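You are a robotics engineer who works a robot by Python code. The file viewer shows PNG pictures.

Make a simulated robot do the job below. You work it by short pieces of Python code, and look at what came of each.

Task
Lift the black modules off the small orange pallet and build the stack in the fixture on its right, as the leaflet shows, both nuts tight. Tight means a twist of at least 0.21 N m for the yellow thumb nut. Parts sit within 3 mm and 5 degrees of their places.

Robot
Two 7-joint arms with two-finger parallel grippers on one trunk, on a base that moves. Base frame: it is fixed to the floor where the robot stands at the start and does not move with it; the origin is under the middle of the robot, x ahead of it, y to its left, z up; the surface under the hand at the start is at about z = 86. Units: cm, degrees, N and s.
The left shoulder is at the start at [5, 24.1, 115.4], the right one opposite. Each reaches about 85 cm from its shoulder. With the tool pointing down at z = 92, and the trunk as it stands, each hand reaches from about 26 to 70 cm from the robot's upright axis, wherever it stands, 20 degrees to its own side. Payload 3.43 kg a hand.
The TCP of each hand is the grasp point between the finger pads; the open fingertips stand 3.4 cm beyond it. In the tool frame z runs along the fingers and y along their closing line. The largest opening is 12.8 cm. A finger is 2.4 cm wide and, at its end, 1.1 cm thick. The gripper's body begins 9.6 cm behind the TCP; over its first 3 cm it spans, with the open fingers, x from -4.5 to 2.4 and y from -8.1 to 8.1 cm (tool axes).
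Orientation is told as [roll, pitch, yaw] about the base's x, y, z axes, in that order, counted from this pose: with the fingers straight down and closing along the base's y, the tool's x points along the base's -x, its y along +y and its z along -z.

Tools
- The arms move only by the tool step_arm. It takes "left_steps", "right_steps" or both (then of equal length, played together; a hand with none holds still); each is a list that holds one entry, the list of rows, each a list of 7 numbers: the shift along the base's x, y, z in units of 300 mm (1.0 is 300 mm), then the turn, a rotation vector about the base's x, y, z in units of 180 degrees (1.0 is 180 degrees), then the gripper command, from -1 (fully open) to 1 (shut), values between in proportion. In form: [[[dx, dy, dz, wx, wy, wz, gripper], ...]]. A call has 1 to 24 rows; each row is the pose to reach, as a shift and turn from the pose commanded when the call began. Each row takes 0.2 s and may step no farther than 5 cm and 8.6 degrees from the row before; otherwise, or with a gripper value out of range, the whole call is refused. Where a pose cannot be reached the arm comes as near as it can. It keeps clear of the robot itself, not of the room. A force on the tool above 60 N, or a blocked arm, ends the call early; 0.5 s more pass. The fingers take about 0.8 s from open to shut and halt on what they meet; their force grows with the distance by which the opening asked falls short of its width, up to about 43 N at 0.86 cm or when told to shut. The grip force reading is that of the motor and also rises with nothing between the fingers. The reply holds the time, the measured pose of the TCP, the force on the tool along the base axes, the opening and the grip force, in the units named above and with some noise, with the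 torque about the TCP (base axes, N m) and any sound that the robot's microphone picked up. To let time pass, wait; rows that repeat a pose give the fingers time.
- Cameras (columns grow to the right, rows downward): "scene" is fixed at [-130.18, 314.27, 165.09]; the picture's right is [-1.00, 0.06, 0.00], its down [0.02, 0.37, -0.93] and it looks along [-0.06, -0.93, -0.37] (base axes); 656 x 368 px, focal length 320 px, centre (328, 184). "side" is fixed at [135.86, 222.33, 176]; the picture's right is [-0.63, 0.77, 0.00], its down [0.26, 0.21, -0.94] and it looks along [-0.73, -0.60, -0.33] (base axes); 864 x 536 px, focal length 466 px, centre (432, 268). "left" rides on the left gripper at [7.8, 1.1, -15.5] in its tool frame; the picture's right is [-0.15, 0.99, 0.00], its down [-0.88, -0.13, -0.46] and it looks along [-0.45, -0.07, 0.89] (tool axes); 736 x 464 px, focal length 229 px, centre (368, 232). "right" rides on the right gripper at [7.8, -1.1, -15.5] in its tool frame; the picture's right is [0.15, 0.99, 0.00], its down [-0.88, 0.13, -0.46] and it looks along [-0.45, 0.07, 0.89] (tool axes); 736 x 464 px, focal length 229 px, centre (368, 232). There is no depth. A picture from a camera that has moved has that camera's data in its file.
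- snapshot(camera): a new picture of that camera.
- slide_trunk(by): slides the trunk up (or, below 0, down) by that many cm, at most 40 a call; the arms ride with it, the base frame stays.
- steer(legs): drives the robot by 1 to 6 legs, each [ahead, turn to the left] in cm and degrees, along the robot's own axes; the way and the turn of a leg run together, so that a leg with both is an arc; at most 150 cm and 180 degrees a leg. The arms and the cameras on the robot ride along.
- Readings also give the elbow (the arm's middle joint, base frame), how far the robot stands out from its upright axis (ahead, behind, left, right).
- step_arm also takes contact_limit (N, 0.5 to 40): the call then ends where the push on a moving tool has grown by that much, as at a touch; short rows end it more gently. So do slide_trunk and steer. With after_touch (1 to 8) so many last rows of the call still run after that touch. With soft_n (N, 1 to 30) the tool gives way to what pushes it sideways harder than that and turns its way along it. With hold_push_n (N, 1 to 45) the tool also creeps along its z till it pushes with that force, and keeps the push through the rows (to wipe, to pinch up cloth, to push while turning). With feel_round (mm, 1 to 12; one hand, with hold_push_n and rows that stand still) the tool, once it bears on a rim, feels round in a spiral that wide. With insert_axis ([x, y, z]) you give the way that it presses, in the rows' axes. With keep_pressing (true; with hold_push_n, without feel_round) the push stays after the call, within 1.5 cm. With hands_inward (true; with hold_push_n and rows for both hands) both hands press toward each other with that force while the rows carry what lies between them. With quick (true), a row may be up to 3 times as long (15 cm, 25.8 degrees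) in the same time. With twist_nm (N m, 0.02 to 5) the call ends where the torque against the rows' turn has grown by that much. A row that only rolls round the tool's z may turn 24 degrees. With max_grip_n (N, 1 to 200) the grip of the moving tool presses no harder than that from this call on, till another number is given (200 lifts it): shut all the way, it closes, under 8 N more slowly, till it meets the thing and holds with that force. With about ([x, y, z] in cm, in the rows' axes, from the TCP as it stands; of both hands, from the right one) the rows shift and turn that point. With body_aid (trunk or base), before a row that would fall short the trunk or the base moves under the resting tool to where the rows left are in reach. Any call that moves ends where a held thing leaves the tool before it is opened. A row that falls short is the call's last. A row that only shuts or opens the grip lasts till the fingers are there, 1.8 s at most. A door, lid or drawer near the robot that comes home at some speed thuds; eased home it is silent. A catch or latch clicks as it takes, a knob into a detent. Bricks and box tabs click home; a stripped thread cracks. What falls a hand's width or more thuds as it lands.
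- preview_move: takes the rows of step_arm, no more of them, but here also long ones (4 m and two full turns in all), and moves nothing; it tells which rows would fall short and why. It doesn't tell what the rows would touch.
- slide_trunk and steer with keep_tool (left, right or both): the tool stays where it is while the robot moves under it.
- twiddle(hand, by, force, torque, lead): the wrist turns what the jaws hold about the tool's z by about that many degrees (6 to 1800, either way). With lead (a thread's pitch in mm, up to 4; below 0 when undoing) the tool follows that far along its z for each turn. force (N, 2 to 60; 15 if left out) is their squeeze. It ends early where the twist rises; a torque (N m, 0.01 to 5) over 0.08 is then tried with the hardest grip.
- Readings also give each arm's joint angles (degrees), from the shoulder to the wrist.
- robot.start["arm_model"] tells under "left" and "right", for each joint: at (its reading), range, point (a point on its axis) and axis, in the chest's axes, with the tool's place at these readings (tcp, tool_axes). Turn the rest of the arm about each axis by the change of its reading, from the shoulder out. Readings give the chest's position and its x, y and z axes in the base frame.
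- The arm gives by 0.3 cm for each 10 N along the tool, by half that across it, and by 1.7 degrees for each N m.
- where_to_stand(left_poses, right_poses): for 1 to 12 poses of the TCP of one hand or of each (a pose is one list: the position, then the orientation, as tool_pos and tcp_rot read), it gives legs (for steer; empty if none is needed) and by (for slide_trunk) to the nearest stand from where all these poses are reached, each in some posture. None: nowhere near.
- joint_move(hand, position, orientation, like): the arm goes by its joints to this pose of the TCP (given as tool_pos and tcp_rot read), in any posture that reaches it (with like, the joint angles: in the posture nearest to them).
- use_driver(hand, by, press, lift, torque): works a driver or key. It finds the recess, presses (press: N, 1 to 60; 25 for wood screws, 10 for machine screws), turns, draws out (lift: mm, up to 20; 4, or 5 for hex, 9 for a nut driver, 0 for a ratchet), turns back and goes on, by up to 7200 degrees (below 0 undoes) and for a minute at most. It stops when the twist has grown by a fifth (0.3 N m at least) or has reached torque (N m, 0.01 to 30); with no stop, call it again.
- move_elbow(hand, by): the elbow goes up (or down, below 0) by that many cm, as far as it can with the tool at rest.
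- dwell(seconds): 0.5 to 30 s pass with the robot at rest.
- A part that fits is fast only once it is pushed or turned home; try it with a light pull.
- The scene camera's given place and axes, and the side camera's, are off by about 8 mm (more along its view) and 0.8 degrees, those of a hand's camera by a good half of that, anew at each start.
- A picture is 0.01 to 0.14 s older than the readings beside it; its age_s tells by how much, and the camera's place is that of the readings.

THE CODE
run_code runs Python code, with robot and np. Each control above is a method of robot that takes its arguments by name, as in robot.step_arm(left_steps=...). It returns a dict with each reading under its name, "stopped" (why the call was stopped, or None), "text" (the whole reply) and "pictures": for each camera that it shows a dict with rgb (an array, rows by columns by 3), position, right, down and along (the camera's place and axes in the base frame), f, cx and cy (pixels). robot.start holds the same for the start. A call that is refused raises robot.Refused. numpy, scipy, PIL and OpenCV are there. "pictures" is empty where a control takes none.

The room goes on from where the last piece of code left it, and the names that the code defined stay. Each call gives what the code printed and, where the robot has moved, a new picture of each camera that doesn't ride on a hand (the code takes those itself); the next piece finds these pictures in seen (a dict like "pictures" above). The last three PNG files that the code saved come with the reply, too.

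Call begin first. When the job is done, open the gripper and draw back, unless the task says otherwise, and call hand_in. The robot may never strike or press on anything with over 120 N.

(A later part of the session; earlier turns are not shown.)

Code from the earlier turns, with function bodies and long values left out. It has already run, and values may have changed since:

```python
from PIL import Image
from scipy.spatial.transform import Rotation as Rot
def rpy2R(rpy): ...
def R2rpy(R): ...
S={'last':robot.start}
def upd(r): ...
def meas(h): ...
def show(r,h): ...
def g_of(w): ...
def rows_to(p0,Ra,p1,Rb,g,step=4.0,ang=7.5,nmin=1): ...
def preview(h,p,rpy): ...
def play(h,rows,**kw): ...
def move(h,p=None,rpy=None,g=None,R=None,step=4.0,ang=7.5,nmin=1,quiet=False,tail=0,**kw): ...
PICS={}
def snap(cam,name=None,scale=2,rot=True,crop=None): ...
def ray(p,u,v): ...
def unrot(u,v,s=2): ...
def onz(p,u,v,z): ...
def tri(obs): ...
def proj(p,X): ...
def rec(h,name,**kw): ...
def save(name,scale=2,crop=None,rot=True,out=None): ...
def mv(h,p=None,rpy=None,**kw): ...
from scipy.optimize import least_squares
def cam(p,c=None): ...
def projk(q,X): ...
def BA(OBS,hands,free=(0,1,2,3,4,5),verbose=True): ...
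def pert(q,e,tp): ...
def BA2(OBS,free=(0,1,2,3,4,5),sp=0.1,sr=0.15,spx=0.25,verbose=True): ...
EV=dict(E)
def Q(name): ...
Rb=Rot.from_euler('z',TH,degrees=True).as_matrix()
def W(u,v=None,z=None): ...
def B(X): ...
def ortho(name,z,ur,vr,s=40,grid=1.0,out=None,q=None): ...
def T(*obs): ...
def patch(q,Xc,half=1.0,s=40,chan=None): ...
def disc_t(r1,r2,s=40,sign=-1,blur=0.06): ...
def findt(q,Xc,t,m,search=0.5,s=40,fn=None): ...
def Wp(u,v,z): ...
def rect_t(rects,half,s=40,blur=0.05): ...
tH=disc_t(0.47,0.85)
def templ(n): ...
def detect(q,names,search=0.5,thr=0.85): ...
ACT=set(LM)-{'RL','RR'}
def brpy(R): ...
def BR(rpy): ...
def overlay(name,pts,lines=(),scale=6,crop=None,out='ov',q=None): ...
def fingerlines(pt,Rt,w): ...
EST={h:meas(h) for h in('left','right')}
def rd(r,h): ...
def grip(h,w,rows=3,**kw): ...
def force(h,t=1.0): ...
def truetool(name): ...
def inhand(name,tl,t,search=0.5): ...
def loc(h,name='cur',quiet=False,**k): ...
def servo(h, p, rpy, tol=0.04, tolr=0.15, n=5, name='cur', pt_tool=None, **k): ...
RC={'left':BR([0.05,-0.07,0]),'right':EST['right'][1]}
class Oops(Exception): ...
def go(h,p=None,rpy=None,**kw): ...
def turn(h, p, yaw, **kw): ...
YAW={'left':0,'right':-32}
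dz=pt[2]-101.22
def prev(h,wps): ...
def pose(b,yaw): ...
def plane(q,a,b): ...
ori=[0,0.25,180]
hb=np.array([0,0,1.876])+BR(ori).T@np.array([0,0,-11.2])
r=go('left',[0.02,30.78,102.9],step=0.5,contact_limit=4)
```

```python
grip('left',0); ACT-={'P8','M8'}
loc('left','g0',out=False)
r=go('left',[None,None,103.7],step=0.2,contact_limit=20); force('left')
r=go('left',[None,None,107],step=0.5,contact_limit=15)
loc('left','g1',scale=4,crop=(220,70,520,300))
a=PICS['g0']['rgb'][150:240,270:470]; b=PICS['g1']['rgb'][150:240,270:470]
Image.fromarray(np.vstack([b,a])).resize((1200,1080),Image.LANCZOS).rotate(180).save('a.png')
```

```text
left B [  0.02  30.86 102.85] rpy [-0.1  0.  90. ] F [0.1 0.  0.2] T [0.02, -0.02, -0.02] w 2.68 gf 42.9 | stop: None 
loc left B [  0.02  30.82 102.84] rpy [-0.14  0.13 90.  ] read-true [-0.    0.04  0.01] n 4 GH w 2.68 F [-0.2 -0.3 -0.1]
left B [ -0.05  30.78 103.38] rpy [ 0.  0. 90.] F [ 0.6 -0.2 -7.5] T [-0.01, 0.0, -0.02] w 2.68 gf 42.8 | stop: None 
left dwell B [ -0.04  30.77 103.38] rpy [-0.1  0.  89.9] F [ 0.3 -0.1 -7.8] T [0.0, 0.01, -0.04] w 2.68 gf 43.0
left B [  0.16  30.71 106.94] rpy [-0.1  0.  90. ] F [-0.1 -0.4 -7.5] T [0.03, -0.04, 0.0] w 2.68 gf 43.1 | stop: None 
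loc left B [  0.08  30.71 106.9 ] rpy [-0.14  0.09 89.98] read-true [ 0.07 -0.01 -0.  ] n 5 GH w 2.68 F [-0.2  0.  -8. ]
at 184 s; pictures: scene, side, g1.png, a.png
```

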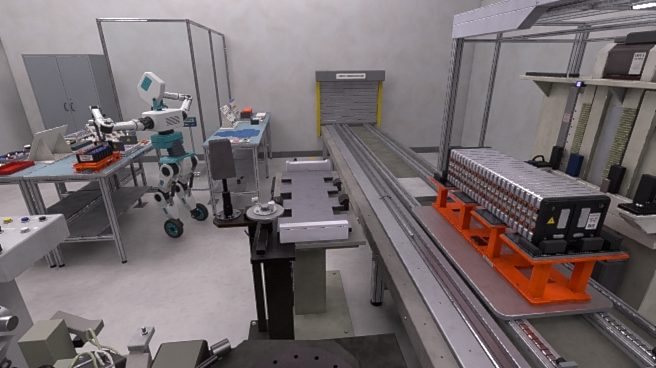

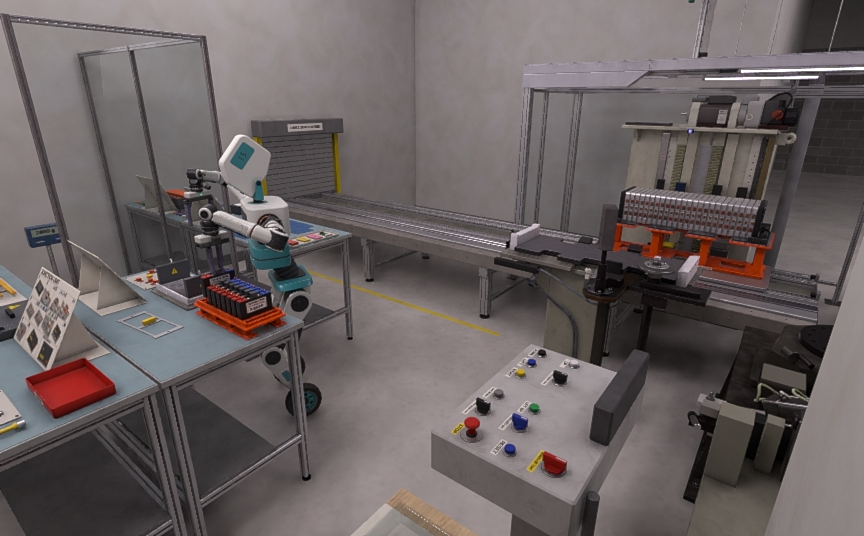

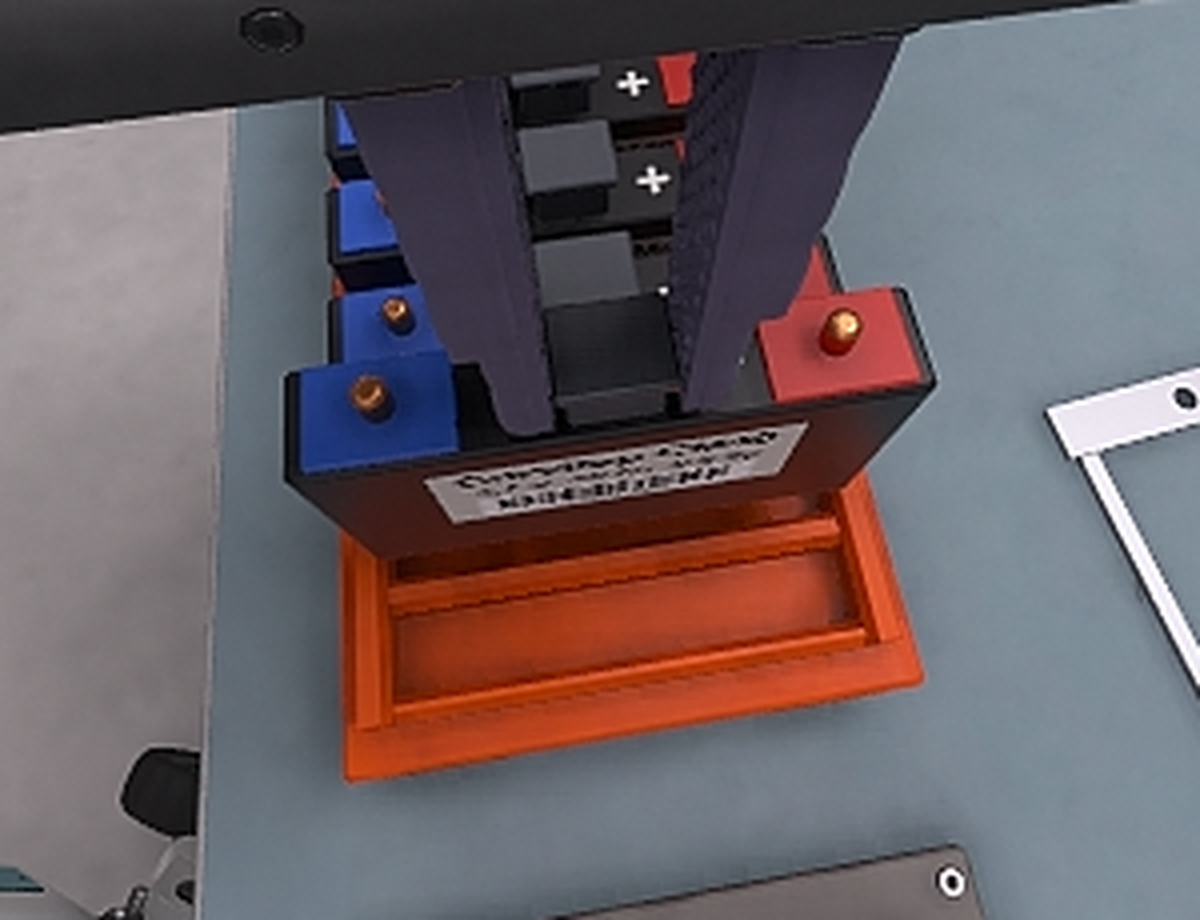

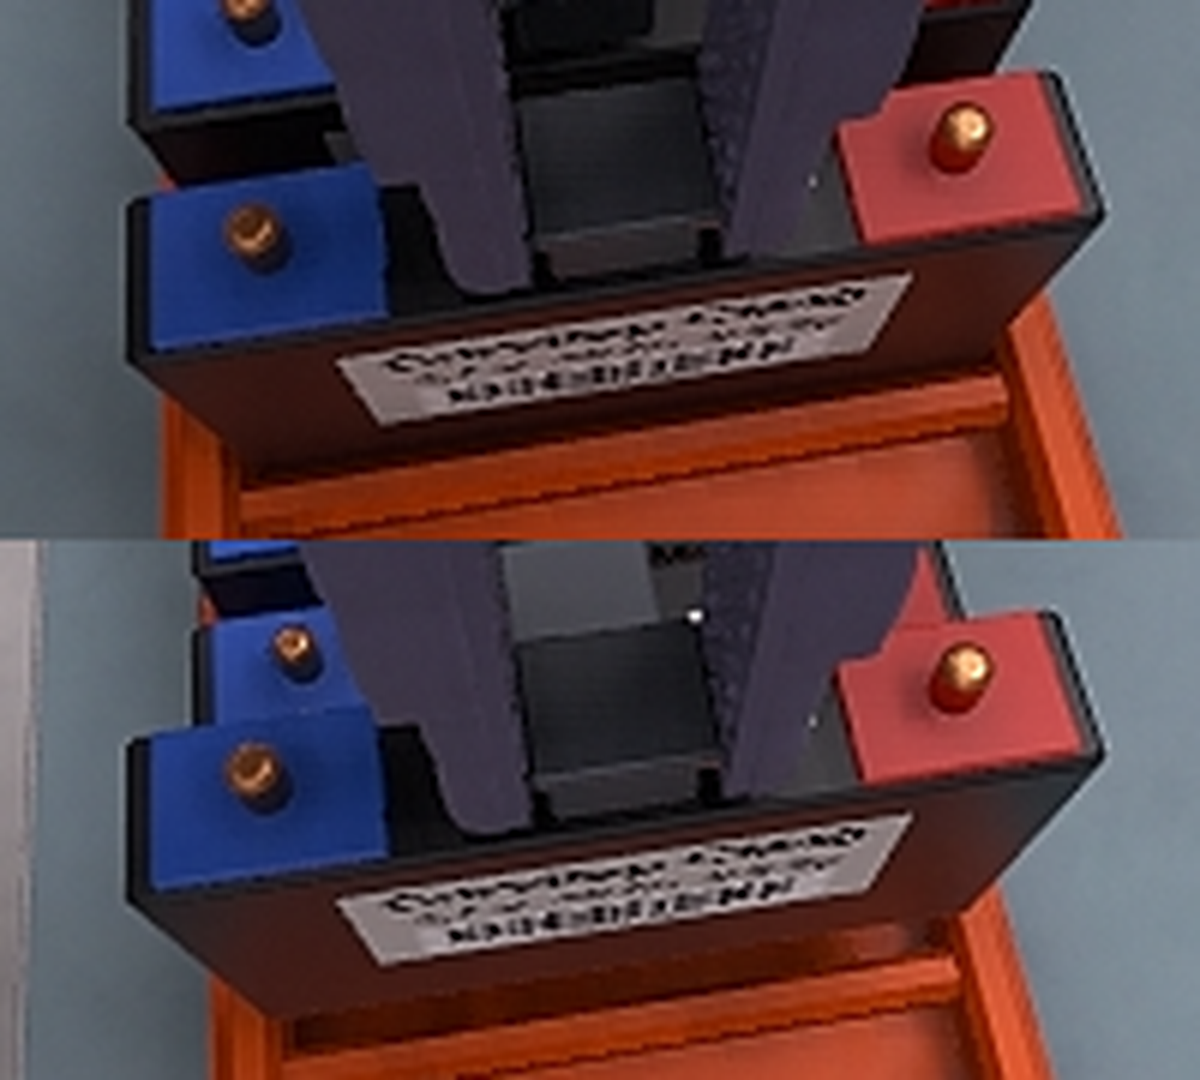

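```python
SL=[10.885-3.11*i for i in range(8)]
def modlines(pt,Rt,hb,Rm):
    c=pt+Rt@hb; Rw=Rt@Rm
    P=lambda a,b,z: c+Rw@np.array([a,b,z])
    L=[[P(7.35,1.325,z),P(7.35,-1.325,z),P(-7.35,-1.325,z),P(-7.35,1.325,z),P(7.35,1.325,z)] for z in(0,9.1)]
    return L
pt,Rt=PICS['g0']['true']; hb=Rt.T@(W(0.0,30.78,90.0)-pt); Rm=Rt.T@Rb; print(hb)
go('left',[0,30.78,116.5],quiet=True)
go('left',[0,SL[0],116.5],step=2.5)
servo('left',[0,SL[0],102.0],[0,0,90],pt_tool=hb,tolr=0.5,tol=0.1,n=2)
loc('left')
pt,Rt=EST['left']
overlay('cur',[],modlines(pt,Rt,hb,Rm),scale=5)
```

```text
[ 0.01093589  0.05411407 12.8441054 ]
left B [ -0.06  10.93 116.48] rpy [-0.1  0.  89.9] F [ 0.5 -0.  -7.8] T [0.0, 0.06, -0.01] w 2.68 gf 43.1 | stop: None 
  servo 0 err [-0.08 -0.06  1.54] ang [-0.05 -0.09 -0.02]
  servo 1 err [-0.07  0.02  0.06] ang [-0.13 -0.06 -0.03]
loc left B [ -0.03  10.94 114.9 ] rpy [-0.05  0.13 89.98] read-true [-0.01  0.07  0.11] n 2  w 2.68 F [-0.1  0.1 -7.7]
at 190 s; pictures: scene, side, cur.png, ov.png
```

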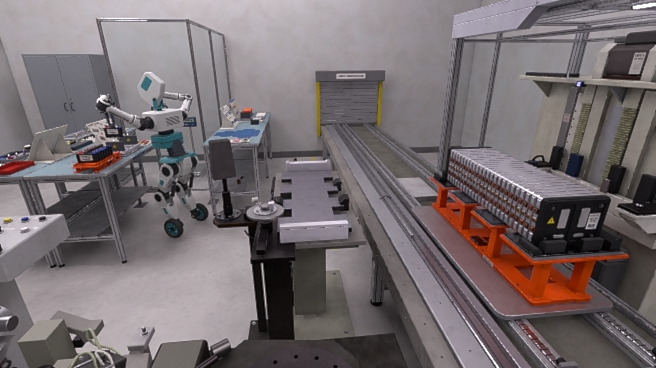

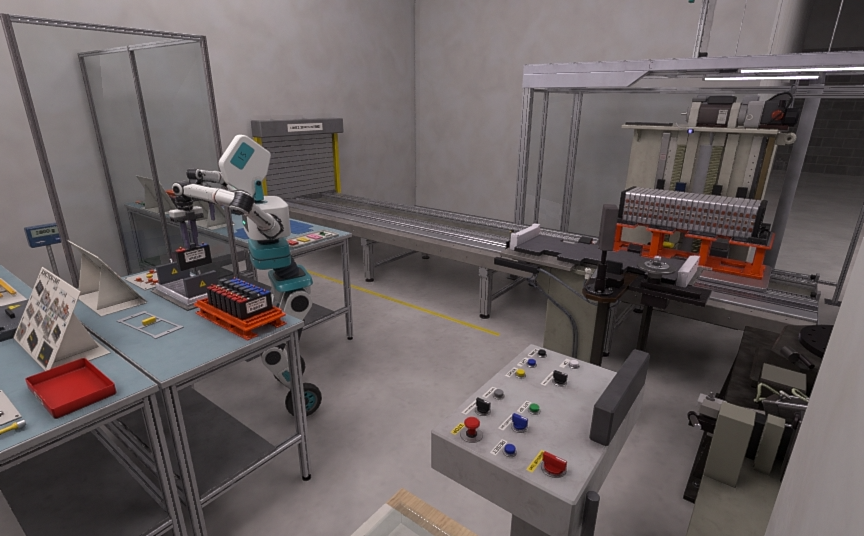

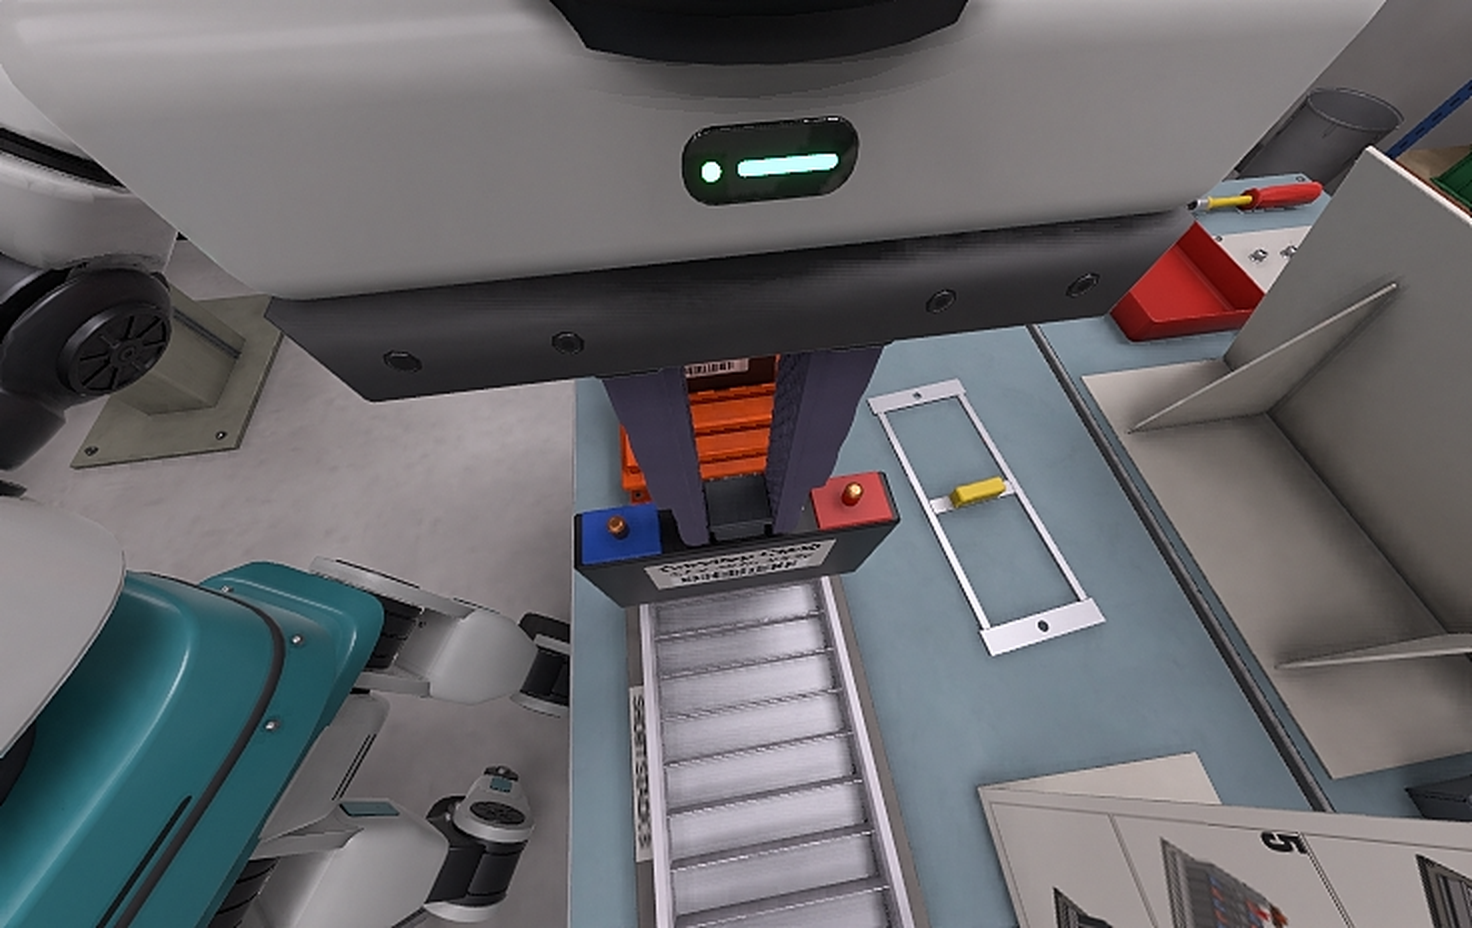

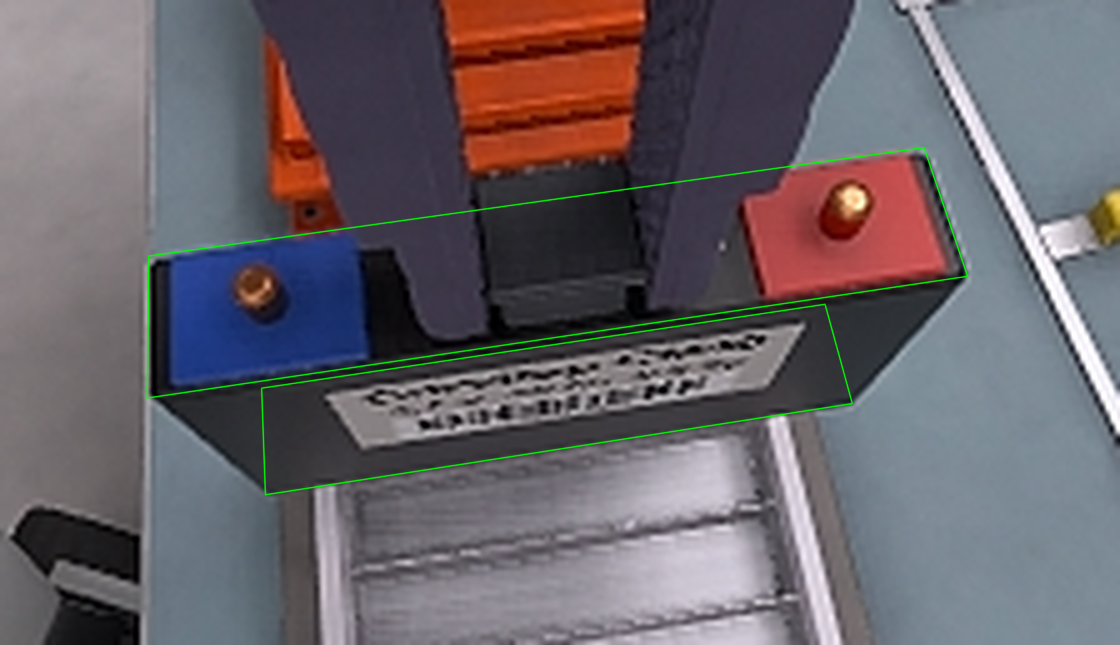

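```python
def tcp_for(p,ori,hb): return B(W(p)-BR(ori)@hb)
def insert(k,ori,hb):
    for zb in(97.0,90.3):
        r=go('left',tcp_for([0,SL[k],zb],ori,hb),ori,step=0.5,contact_limit=4,quiet=True)
        loc('left',out=False)
        if r['stopped']: raise Oops('touch above the slot')
    pt,Rt=EST['left']; print('bottom at',B(pt+Rt@hb).round(2),'slot',round(SL[k],2))
    r=go('left',tcp_for([0,SL[k],86.4],ori,hb),ori,step=0.25,contact_limit=7,quiet=True)
    loc('left',out=False); pt,Rt=EST['left']; bb=B(pt+Rt@hb); print('bottom at',bb.round(2))
    return bb
bb=insert(0,[0,0,90],hb)
save('cur',scale=3,crop=(180,40,560,300))
```

```text
loc left B [  0.12  10.8  109.88] rpy [-0.07  0.02 90.04] read-true [-0.06  0.05  0.03] n 2  w 2.68 F [ 0.3 -0.1 -8.2]
loc left B [  0.09  10.95 103.1 ] rpy [ 0.04  0.08 90.  ] read-true [-0.11 -0.02  0.19] n 1  w 2.68 F [ 0.3  0.1 -7.5]
bottom at [ 0.03 10.93 90.25] slot 10.88
left B [ -0.05  10.85 100.14] rpy [-0.1  0.  89.9] F [-0.  -0.3 -5.3] T [0.01, -0.01, -0.01] w 2.68 gf 43.2 | stop: stopped in row 16 (left hand): the force on the tool changed by as much as was asked; the commanded pose now lies on the row's line, as far along as the tool got ["stopped in row 16 (left hand): the force on the tool changed by as much as was asked; the commanded pose now lies on the row's line, as far along as the tool got"]
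loc left B [ 0.06 10.85 99.93] rpy [-0.13 -0.05 90.06] read-true [-0.13 -0.04  0.22] n 1  w 2.68 F [ 0.9  0.8 -5.5]
bottom at [ 0.03 10.85 87.09]
at 201 s; pictures: scene, side, cur.png
```

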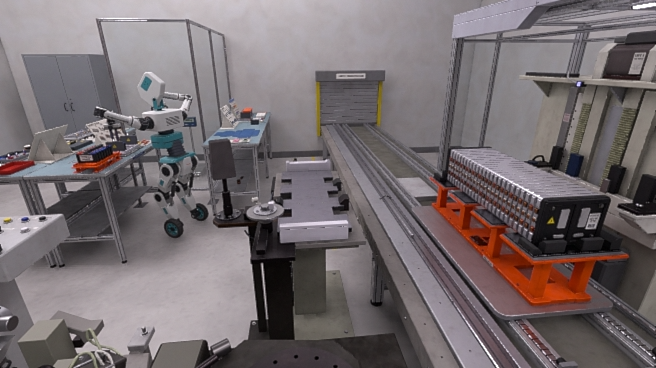

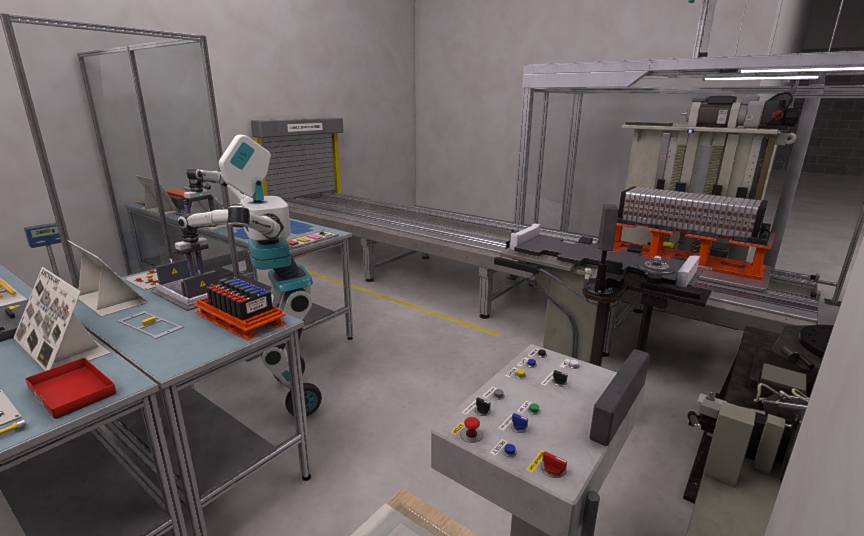

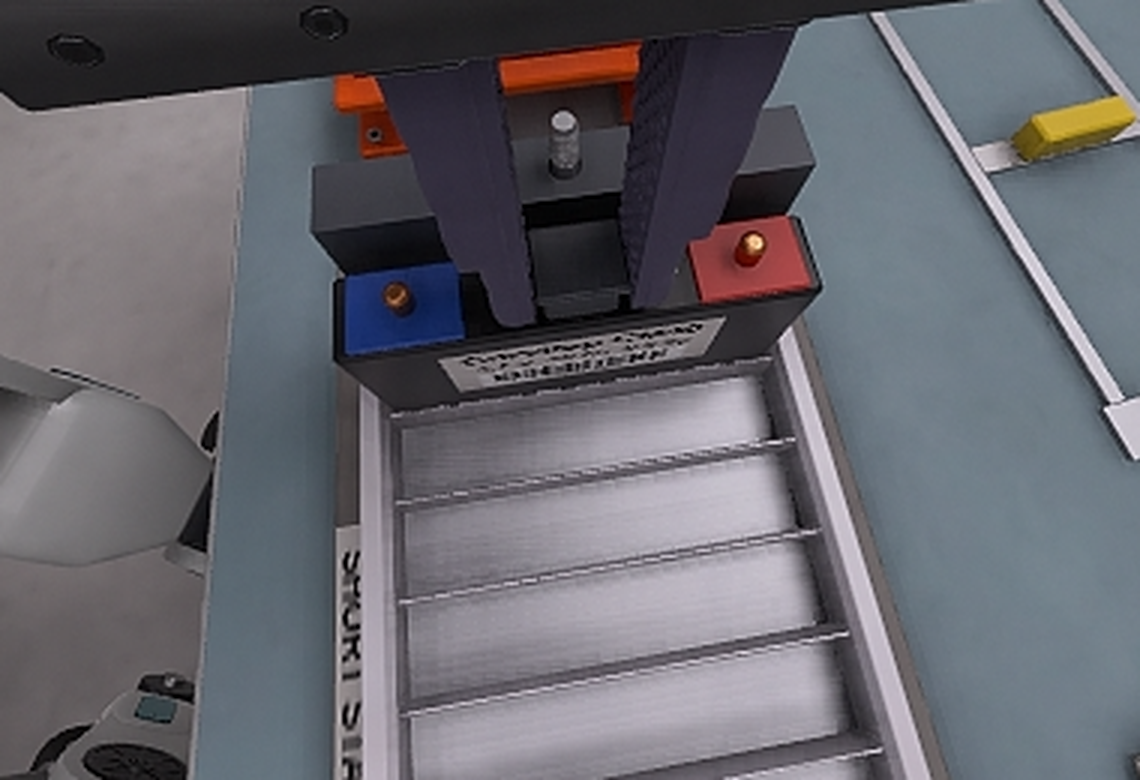

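```python
def _short(r): return r['stopped'] and r['stopped'][:60]
def setdown(zup=107.5):
    b=B(EST['left'][0]); go('left',[None,None,b[2]-0.2],step=0.1,quiet=True); f=force('left',0.5)
    if abs(f[2])>9 or np.abs(f[:2]).max()>5: raise Oops('force at set-down')
    grip('left',3.7,quiet=True)
    r=go('left',[None,None,zup],step=1.5,quiet=True)
def pick(i,yaw):
    v=30.78+(8-i)*3.805
    turn('left',[0,v,109],yaw,w=3.8,quiet=True)
    ori=[0,0,yaw]
    servo('left',[0.0,v,106.0],ori,tolr=0.6,tol=0.12,n=2)
    r=go('left',[0.0,v,102.9],ori,step=0.5,contact_limit=4,quiet=True)
    if r['stopped']: raise Oops('touch at pick')
    loc('left','pre',out=False)
    r=grip('left',0,quiet=True); ACT.discard('P%d'%i); ACT.discard('M%d'%i)
    if not 2.55<r['left_grip_width']<2.8: raise Oops('grip width')
    loc('left','g0',out=False)
    pt,Rt=PICS['g0']['true']; hb=Rt.T@(W(0.0,v,90.0)-pt); hb[1]=0.5*hb[1]; Rm=Rt.T@Rb
    r=go('left',[None,None,103.7],step=0.2,contact_limit=20,quiet=True)
    r=go('left',[None,None,107],step=0.5,contact_limit=12,quiet=True)
    if r['stopped']: raise Oops('drag at lift')
    go('left',[0,v,116.5],quiet=True,step=2.5)
    f=force('left',0.5)
    if not -9<f[2]<-6.5: raise Oops('weight')
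    print('hb',hb.round(2),'j',S['last']['left_joint angles'])
    return hb,Rm
def carry(k,yaw,hb,Rm,tag):
    ori=[0,0,yaw]
    turn('left',[0,SL[k],116.5],yaw,step=2.5,ang=6,quiet=True)
    servo('left',[0,SL[k],102.0],ori,pt_tool=hb,tolr=0.6,tol=0.12,n=2)
    pt,Rt=EST['left']; overlay('cur',[],modlines(pt,Rt,hb,Rm),scale=4,out='ov'+tag)
setdown()
hb,Rm=pick(7,90)
carry(2,90,hb,Rm,'3')
bb=insert(2,[0,0,90],hb)
save('cur',scale=3,crop=(180,40,560,300))
```

```text
left dwell B [ -0.07  10.83 100.14] rpy [-0.1 -0.1 90. ] F [-0.6  0.9 -2.7] T [0.02, -0.02, 0.08] w 2.68 gf 42.8
!! far from aim [  0.    34.58 109.  ]
left B [  0.07  32.82 108.69] rpy [-0.2  0.  90. ] F [ 0.1 -0.4 -0.5] T [0.01, -0.01, 0.01] w 3.78 gf 0.1 | stop: None ['left hand out of reach, approached as far as the arm can: row 8 (row 8: joint 1, 6 at its end (1 is at the shoulder); short by 1.9 cm and 0.0 degrees)']
Traceback (most recent call last):
  File "code41", line 34, in <module>
    hb,Rm=pick(7,90)
          ~~~~^^^^^^
  File "code41", line 10, in pick
    turn('left',[0,v,109],yaw,w=3.8,quiet=True)
    ~~~~^^^^^^^^^^^^^^^^^^^^^^^^^^^^^^^^^^^^^^^
  File "code30", line 13, in turn
    r=go(h,b0+(p-b0)*i/n,[0,0,y0+(yaw-y0)*i/n],quiet=i<n or kw.get('quiet',False),**{k:v for k,v in kw.items() if k!='quiet'})
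  File "code30", line 7, in go
    EST[h]=meas(h); RC[h]=meas(h)[1]; raise Oops('out of reach')
                                      ^^^^^^^^^^^^^^^^^^^^^^^^^^
Oops: out of reach
at 209 s; pictures: scene, side
```

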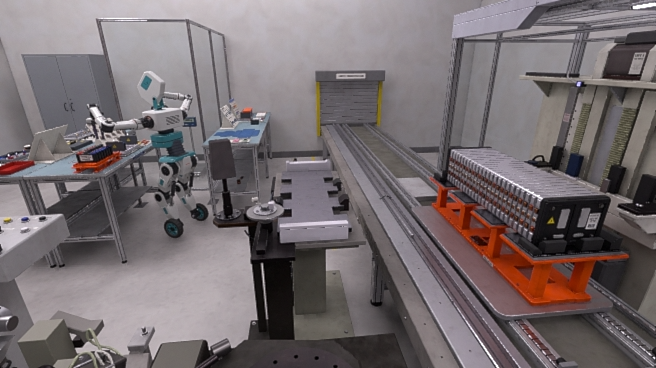

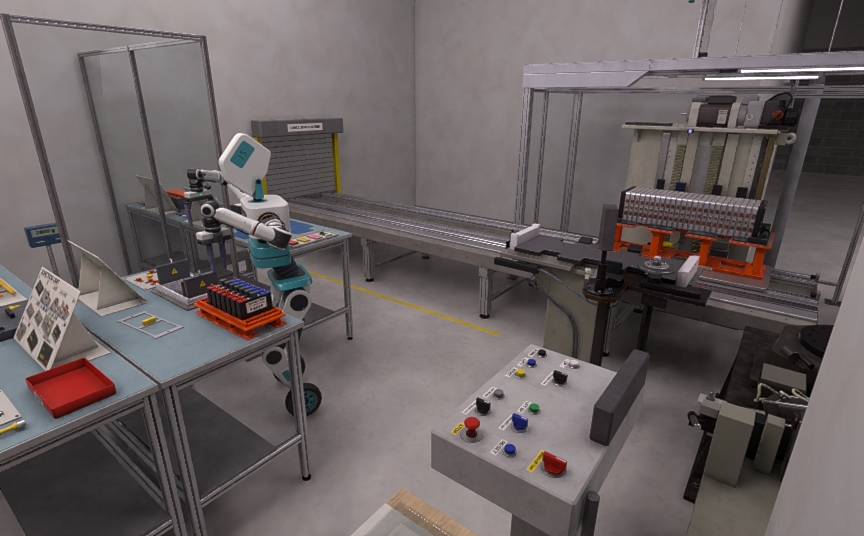

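```python
print(S['last']['text'])
AM=robot.start['arm_model']
def fk(h,q):
    m=AM[h]; R=np.eye(3); t=np.zeros(3); pts=[]
    for i in range(7):
        a=np.array(m['axis'][i]); a=a/np.linalg.norm(a); p=np.array(m['point'][i]); pts.append(R@p+t)
        Ri=Rot.from_rotvec(a*np.radians(q[i]-m['at'][i])).as_matrix()
        t=t+R@(p-Ri@p); R=R@Ri
    return R@np.array(m['tcp'])+t, R@np.array(m['tool_axes']).T, pts
def iks(h,b,yaw,head,cz,seed,el=None):
    Rh=Rot.from_euler('z',head,degrees=True).as_matrix()
    p=Rh.T@(W(b)-[0,0,cz]); R=Rh.T@BR([0,0,yaw]); rng=np.array(AM[h]['range'])
    def f(q):
        pp,RR,pts=fk(h,q); r=list(pp-p)+list(20*Rot.from_matrix(RR@R.T).as_rotvec())
        r.append(0.2*(pts[3][2]-el)); return np.array(r)
    s=least_squares(f,np.clip(seed,rng[:,0]+.1,rng[:,1]-.1),bounds=(rng[:,0],rng[:,1]))
    return s.x.round(0),round(np.linalg.norm(s.fun[:6]),2),fk(h,s.x)[2][3].round(0)
for head in(0,-12,-22):
  for b in([0,57.4,116.5],[0,57.4,103],[0,34.6,116.5],[0,-10.9,116.5],[0,-10.9,100]):
    print(head,b,*iks('left',b,90,head,122,np.array([130,50,-110,80,-60,100,-30.]),el=10 if b[2]>110 else 6))
```

```text
time_s: 209.4
left_tool_pos: [46.78, 29.07, 108.69]
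left_tcp_rot: [-0.2, 0.0, 91.9]
left_wrist_force: [0.1, -0.4, -0.5]
left_ft_torque: [0.01, -0.01, 0.01]
left_grip_width: 3.78
left_grip_force: 0.1
left_joint angles: [164.8, 87.1, -136.1, 111.7, -75.8, 115.1, -39.3]
left_elbow: [27.55, 48.03, 119.11]
left hand out of reach, approached as far as the arm can: row 8 (row 8: joint 1, 6 at its end (1 is at the shoulder); short by 1.9 cm and 0.0 degrees)
right_tool_pos: [21.18, -37.87, 113.9]
right_tcp_rot: [-0.1, -0.1, -80.4]
right_wrist_force: [-0.1, 1.0, -0.5]
right_ft_torque: [-0.01, 0.01, 0.01]
right_grip_width: 12.79
right_grip_force: 0.0
right_joint angles: [142.9, 59.3, -110.8, 115.7, -55.6, 102.1, -66.9]
right_elbow: [-4.31, -52.23, 130.19]
left joints allow a turn about the tool's z of: [130.0, -210.0]
trunk travel left (down, up): [-33.0, 7.1]
robot x, y, heading: [-0.37, 0.18, -22.4]
stands out: [41.6, 28.0, 61.0, 56.6]
chest position: [-0.01, 0.05, 116.6]
chest axes: [[0.9246, -0.381, 0.0001], [0.381, 0.9246, 0.0], [-0.0001, 0.0001, 1.0]]
0 [0, 57.4, 116.5] [ 134.   63. -122.   65.  -76.  105.  -90.] 0.0 [17. 51. 10.]
0 [0, 57.4, 103] [ 125.   69. -130.   76.  -77.   86.  -86.] 0.0 [16. 53.  6.]
0 [0, 34.6, 116.5] [120.  52. -99.  90. -72. 104. -49.] 0.0 [23. 47. 10.]
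0 [0, -10.9, 116.5] [112. -23. -87.  33. -74. 102. -29.] 0.81 [31. 10. 10.]
0 [0, -10.9, 100] [ 104.  -23. -115.   44.  -59.   80.  -27.] 0.0 [32. 10.  6.]
-12 [0, 57.4, 116.5] [ 169.   80. -147.   74.  -87.  115.  -88.] 0.32 [ 8. 54.  6.]
-12 [0, 57.4, 103] [ 21. 102. -26.  85. -78.  87. -87.] 0.0 [ 5. 55.  6.]
-12 [0, 34.6, 116.5] [ 146.   69. -125.  101.  -68.  104.  -47.] 0.0 [13. 52. 10.]
-12 [0, -10.9, 116.5] [109.  -4. -84.  53. -78. 105. -16.] 0.0 [34. 20. 10.]
-12 [0, -10.9, 100] [ 102.   -1. -106.   66.  -72.   80.  -12.] 0.0 [35. 21.  6.]
-22 [0, 57.4, 116.5] [ 45. 116. -36.  79. -74. 105. -92.] 0.0 [-3. 53. 10.]
-22 [0, 57.4, 103] [ 61. 114. -67.  89. -78.  87. -90.] 0.0 [-4. 53.  6.]
-22 [0, 34.6, 116.5] [ 170.   81. -142.  106.  -73.  115.  -43.] 1.25 [ 8. 55.  5.]
-22 [0, -10.9, 116.5] [109.  12. -85.  69. -76. 105.  -6.] 0.0 [34. 29. 10.]
-22 [0, -10.9, 100] [ 102.   15. -105.   80.  -76.   81.   -3.] 0.0 [35. 30.  6.]
at 209 s; pictures: none, as the robot has not moved
```

```python
def sync():
    upd(robot.dwell(seconds=0.5))
    for h in('left','right'): EST[h]=meas(h); RC[h]=meas(h)[1]
def heading(a):
    cur=S['last']['robot x, y, heading'][2]; d=a-cur
    if abs(d)<1.5: return
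    r=upd(robot.steer(legs=[[0,float(d)]]))
    if r['stopped']: print(r['text']); sync(); raise Oops('steer stopped')
    sync(); dd=S['last']['robot x, y, heading'][2]-cur
    for h in YAW: YAW[h]+=dd
    print('base',S['last']['robot x, y, heading'])
go('left',[3,15,110],[0,0,90])
r=upd(robot.slide_trunk(by=6)); print(r['stopped'],r['chest position']); sync()
go('left',[3,15,112],[0,0,90])
heading(0)
print(rd(S['last'],'left'),S['last']['left_joint angles'],S['last']['left_elbow'])
hb,Rm=pick(7,90)
```

```text
left B [  2.94  14.96 110.48] rpy [-0.1 -0.1 90. ] F [-0.9 -0.6  0.9] T [-0.03, 0.0, 0.0] w 3.78 gf 0.1 | stop: None 
None [0.02, 0.01, 122.64]
left B [  2.9   15.01 111.86] rpy [-0.4  0.  90.1] F [0.4 0.6 0.5] T [0.0, 0.01, 0.0] w 3.78 gf 0.1 | stop: None 
base [-0.31, 0.29, 0.4]
B [ -4.83  33.95 112.05] rpy [ -0.3   0.  112.8] F [0.2 0.1 0. ] T [-0.02, -0.01, -0.01] w 3.78 gf 0.1 [133.4, 56.8, -120.7, 106.9, -66.9, 90.4, -21.8] [18.58, 49.16, 134.5]
  servo 0 err [ 0.05 -0.01  2.79] ang [-0.1  -0.3   0.01]
  servo 1 err [-0.14 -0.    0.16] ang [ 0.05 -0.13 -0.01]
  servo 2 err [ 0.1   0.1  -0.01] ang [-0.05 -0.04  0.02]
loc left B [ -0.    34.56 102.94] rpy [-0.08 -0.03 90.02] read-true [-0.15 -0.04  0.18] n 5 H w 3.78 F [-0.   0.  -0.5]
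loc left B [  0.02  34.56 102.95] rpy [-0.1  -0.03 90.04] read-true [-0.15 -0.04  0.17] n 3 H w 2.67 F [ 0.2 -0.4 -0. ]
left dwell B [ -0.05  34.48 116.28] rpy [ 0.  0. 90.] F [-0.1 -0.1 -7.7] T [0.01, -0.02, 0.0] w 2.67 gf 43.1
hb [-0.02  0.02 12.95] j [130.6, 49.7, -116.0, 90.9, -64.9, 96.2, -51.9]
at 229 s; pictures: scene, side
```

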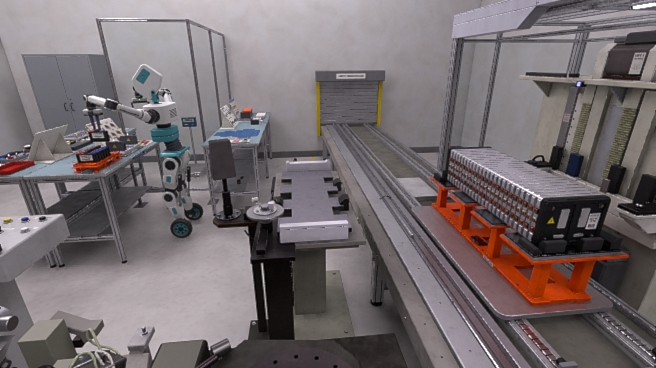

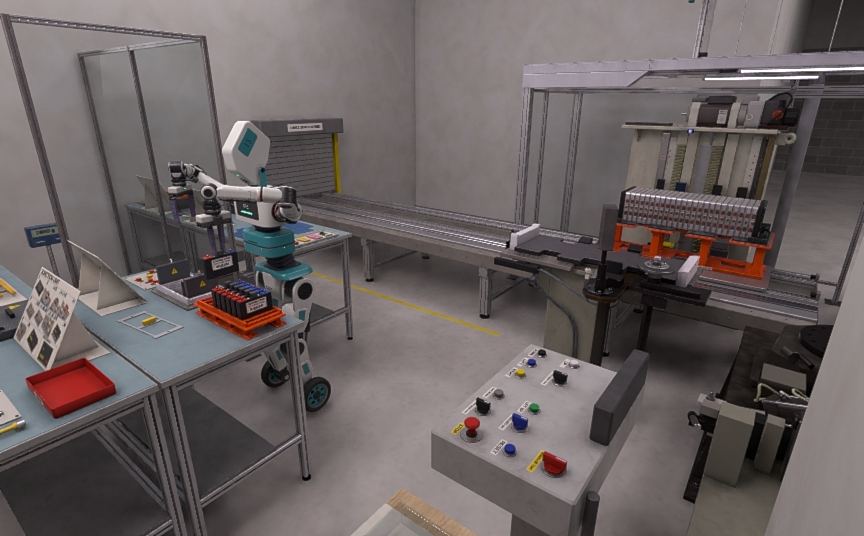

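```python
def place(k,yaw,hb,Rm,head=0):
    if head:
        turn('left',[0,26,116.5],yaw,step=2.5,ang=6,quiet=True); heading(head)
    carry(k,yaw,hb,Rm,'')
    bb=insert(k,[0,0,yaw],hb)
    save('cur',scale=3,crop=(180,40,560,300),out='seat')
    if not (bb[2]<87.5 and abs(bb[1]-SL[k])<0.25): raise Oops('not seated')
    setdown()
    loc('left','after%d'%k,out=False)
    if head:
        go('left',[3,8,110],quiet=True); heading(0)
place(2,90,hb,Rm)
save('after2')
```

```text
servo 0 err [-0.14 -0.    1.61] ang [-0.   -0.02  0.01]
  servo 1 err [ 0.   -0.03 -0.06] ang [0.06 0.08 0.01]
loc left B [ -0.05   4.6  109.97] rpy [ 0.03 -0.05 89.95] read-true [ 0.04  0.06 -0.01] n 1  w 2.67 F [ 0.3 -0.5 -7.7]
loc left B [  0.17   4.68 103.11] rpy [-0.03 -0.1  90.  ] read-true [-0.11  0.05  0.06] n 1  w 2.67 F [ 0.3  0.2 -8. ]
bottom at [ 0.16  4.72 90.16] slot 4.67
left B [  0.08   4.63 100.18] rpy [-0.1  0.  89.9] F [-0.3  0.6 -7. ] T [0.03, 0.0, 0.01] w 2.67 gf 43.0 | stop: stopped in row 16 (left hand): the force on the tool changed by as much as was asked; the commanded pose now lies on the row's line, as far along as the tool got ["stopped in row 16 (left hand): the force on the tool changed by as much as was asked; the commanded pose now lies on the row's line, as far along as the tool got"]
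loc left B [ -0.03   4.63 100.12] rpy [-0.04 -0.07 90.03] read-true [0.14 0.01 0.07] n 1  w 2.67 F [-0.   0.3 -7.7]
bottom at [-0.04  4.66 87.17]
left dwell B [  0.08   4.63 100.17] rpy [-0.1  0.  90. ] F [-0.5  0.  -3.4] T [0.0, -0.22, 0.0] w 2.67 gf 41.8
loc left B [ -0.08   4.63 107.4 ] rpy [-0.11 -0.04 89.98] read-true [ 0.03  0.06 -0.  ] n 1  w 3.67 F [-0.2  0.1 -0.1]
at 251 s; pictures: scene, side, ov.png, seat.png, after2.png
```

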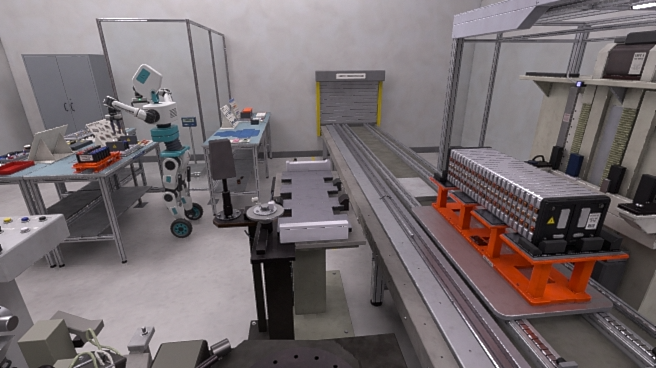

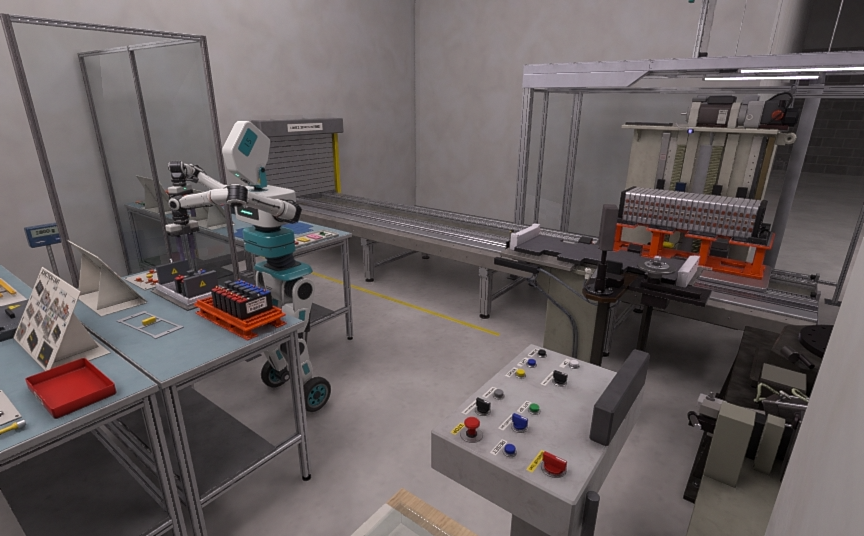

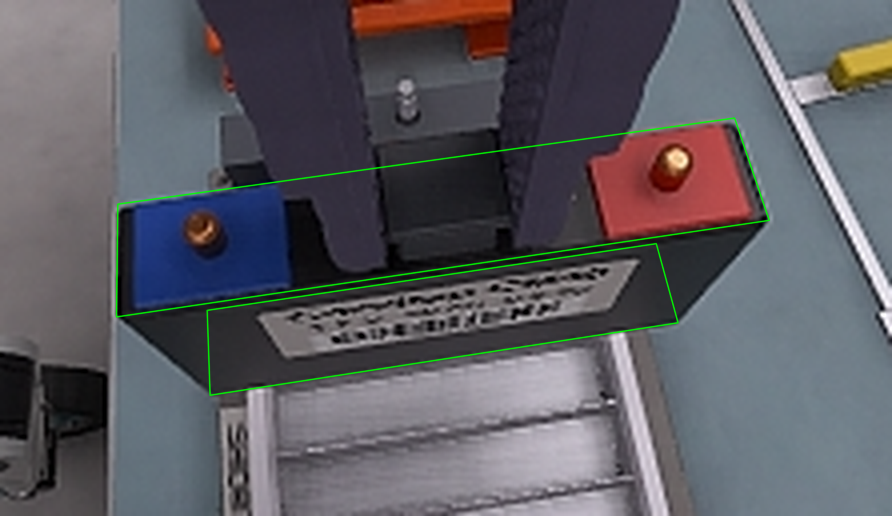

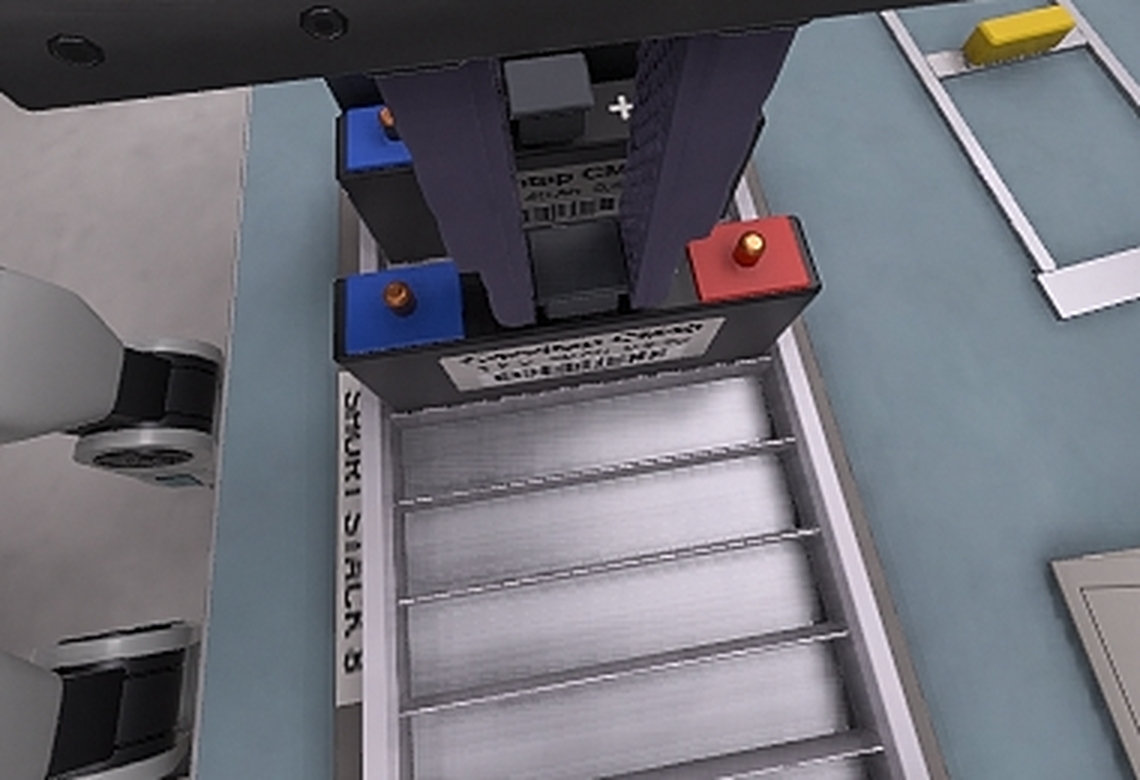

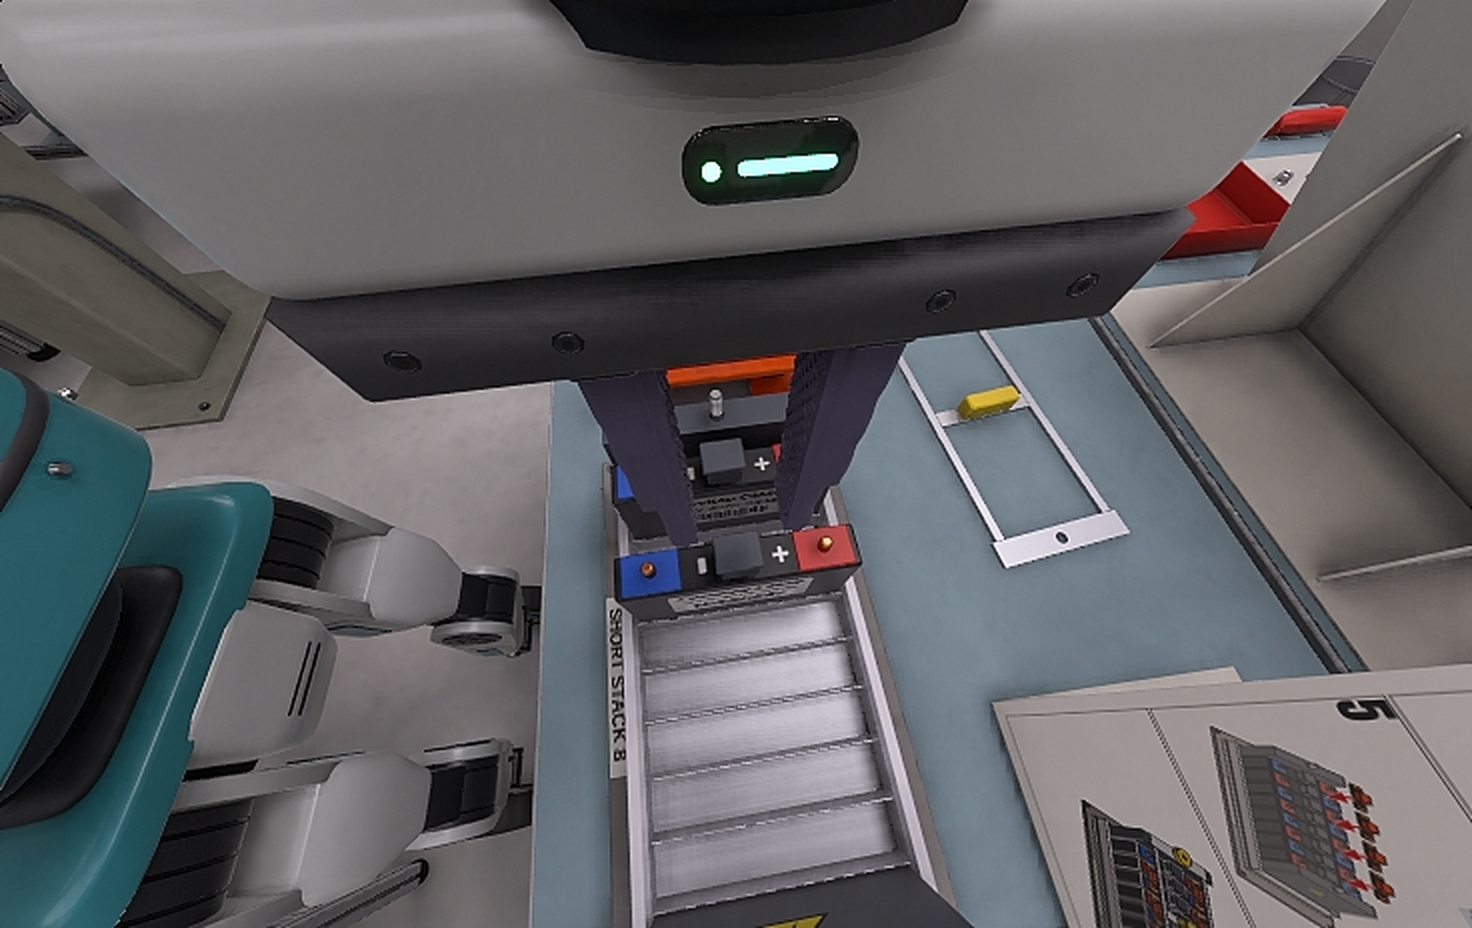

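```python
hb,Rm=pick(6,90)
place(4,90,hb,Rm,head=-18)
save('after4')
```

```text
servo 0 err [0.23 0.14 3.09] ang [-0.18 -0.25  0.02]
  servo 1 err [-0.01 -0.01 -0.12] ang [-0.21 -0.17  0.1 ]
loc left B [ -0.11  38.25 103.01] rpy [-0.27  0.1  90.03] read-true [-0.14  0.04  0.02] n 5  w 3.77 F [-0.2  0.2 -0.4]
loc left B [ -0.08  38.26 103.  ] rpy [-0.32  0.13 90.03] read-true [-0.13  0.02  0.03] n 2  w 2.65 F [0.5 0.  0.3]
left dwell B [ -0.03  38.46 116.51] rpy [ 0.   0.3 90.1] F [ 0.3  0.2 -7.9] T [0.01, 0.01, 0.0] w 2.65 gf 42.9
hb [-0.16 -0.   13.  ] j [132.8, 53.1, -119.2, 88.7, -65.7, 97.1, -57.9]
base [-0.01, 0.12, -17.8]
  servo 0 err [0.05 0.05 1.56] ang [ 0.08  0.25 -0.31]
  servo 1 err [-0.16  0.04 -0.13] ang [ 0.06  0.14 -0.29]
  servo 2 err [-0.02  0.01  0.1 ] ang [ 0.14  0.2  -0.3 ]
loc left B [  0.08  -1.72 109.94] rpy [ 0.27 -0.08 89.7 ] read-true [-0.05 -0.07 -0.02] n 3 EF w 2.65 F [-0.2  0.  -7.9]
loc left B [  0.    -1.72 103.23] rpy [ 0.22 -0.1  89.74] read-true [-0.09  0.06  0.08] n 1  w 2.65 F [-0.3 -0.1 -7.7]
bottom at [-0.04 -1.54 90.22] slot -1.55
left B [ -0.13  -1.5  100.29] rpy [-0.2 -0.1 89.9] F [ 0.1  0.8 -6.3] T [0.01, -0.16, 0.01] w 2.65 gf 42.7 | stop: stopped in row 16 (left hand): the force on the tool changed by as much as was asked; the commanded pose now lies on the row's line, as far along as the tool got ["stopped in row 16 (left hand): the force on the tool changed by as much as was asked; the commanded pose now lies on the row's line, as far along as the tool got"]
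loc left B [ -0.05  -1.7  100.17] rpy [-0.21 -0.08 89.83] read-true [-0.07  0.19  0.12] n 1  w 2.65 F [ 0.7 -0.1 -5.2]
bottom at [-0.   -1.52 87.17]
left dwell B [ -0.13  -1.5  100.29] rpy [-0.2  0.  89.8] F [ 2.1  0.1 -2.8] T [-0.07, 0.04, 0.01] w 2.65 gf 43.3
loc left B [ -0.2   -1.59 107.32] rpy [-0.1  -0.03 89.81] read-true [0.06 0.08 0.07] n 1  w 3.66 F [ 0.  -0.1  0.4]
base [0.1, -0.15, 0.6]
at 293 s; pictures: scene, side, ov.png, seat.png, after4.png
```

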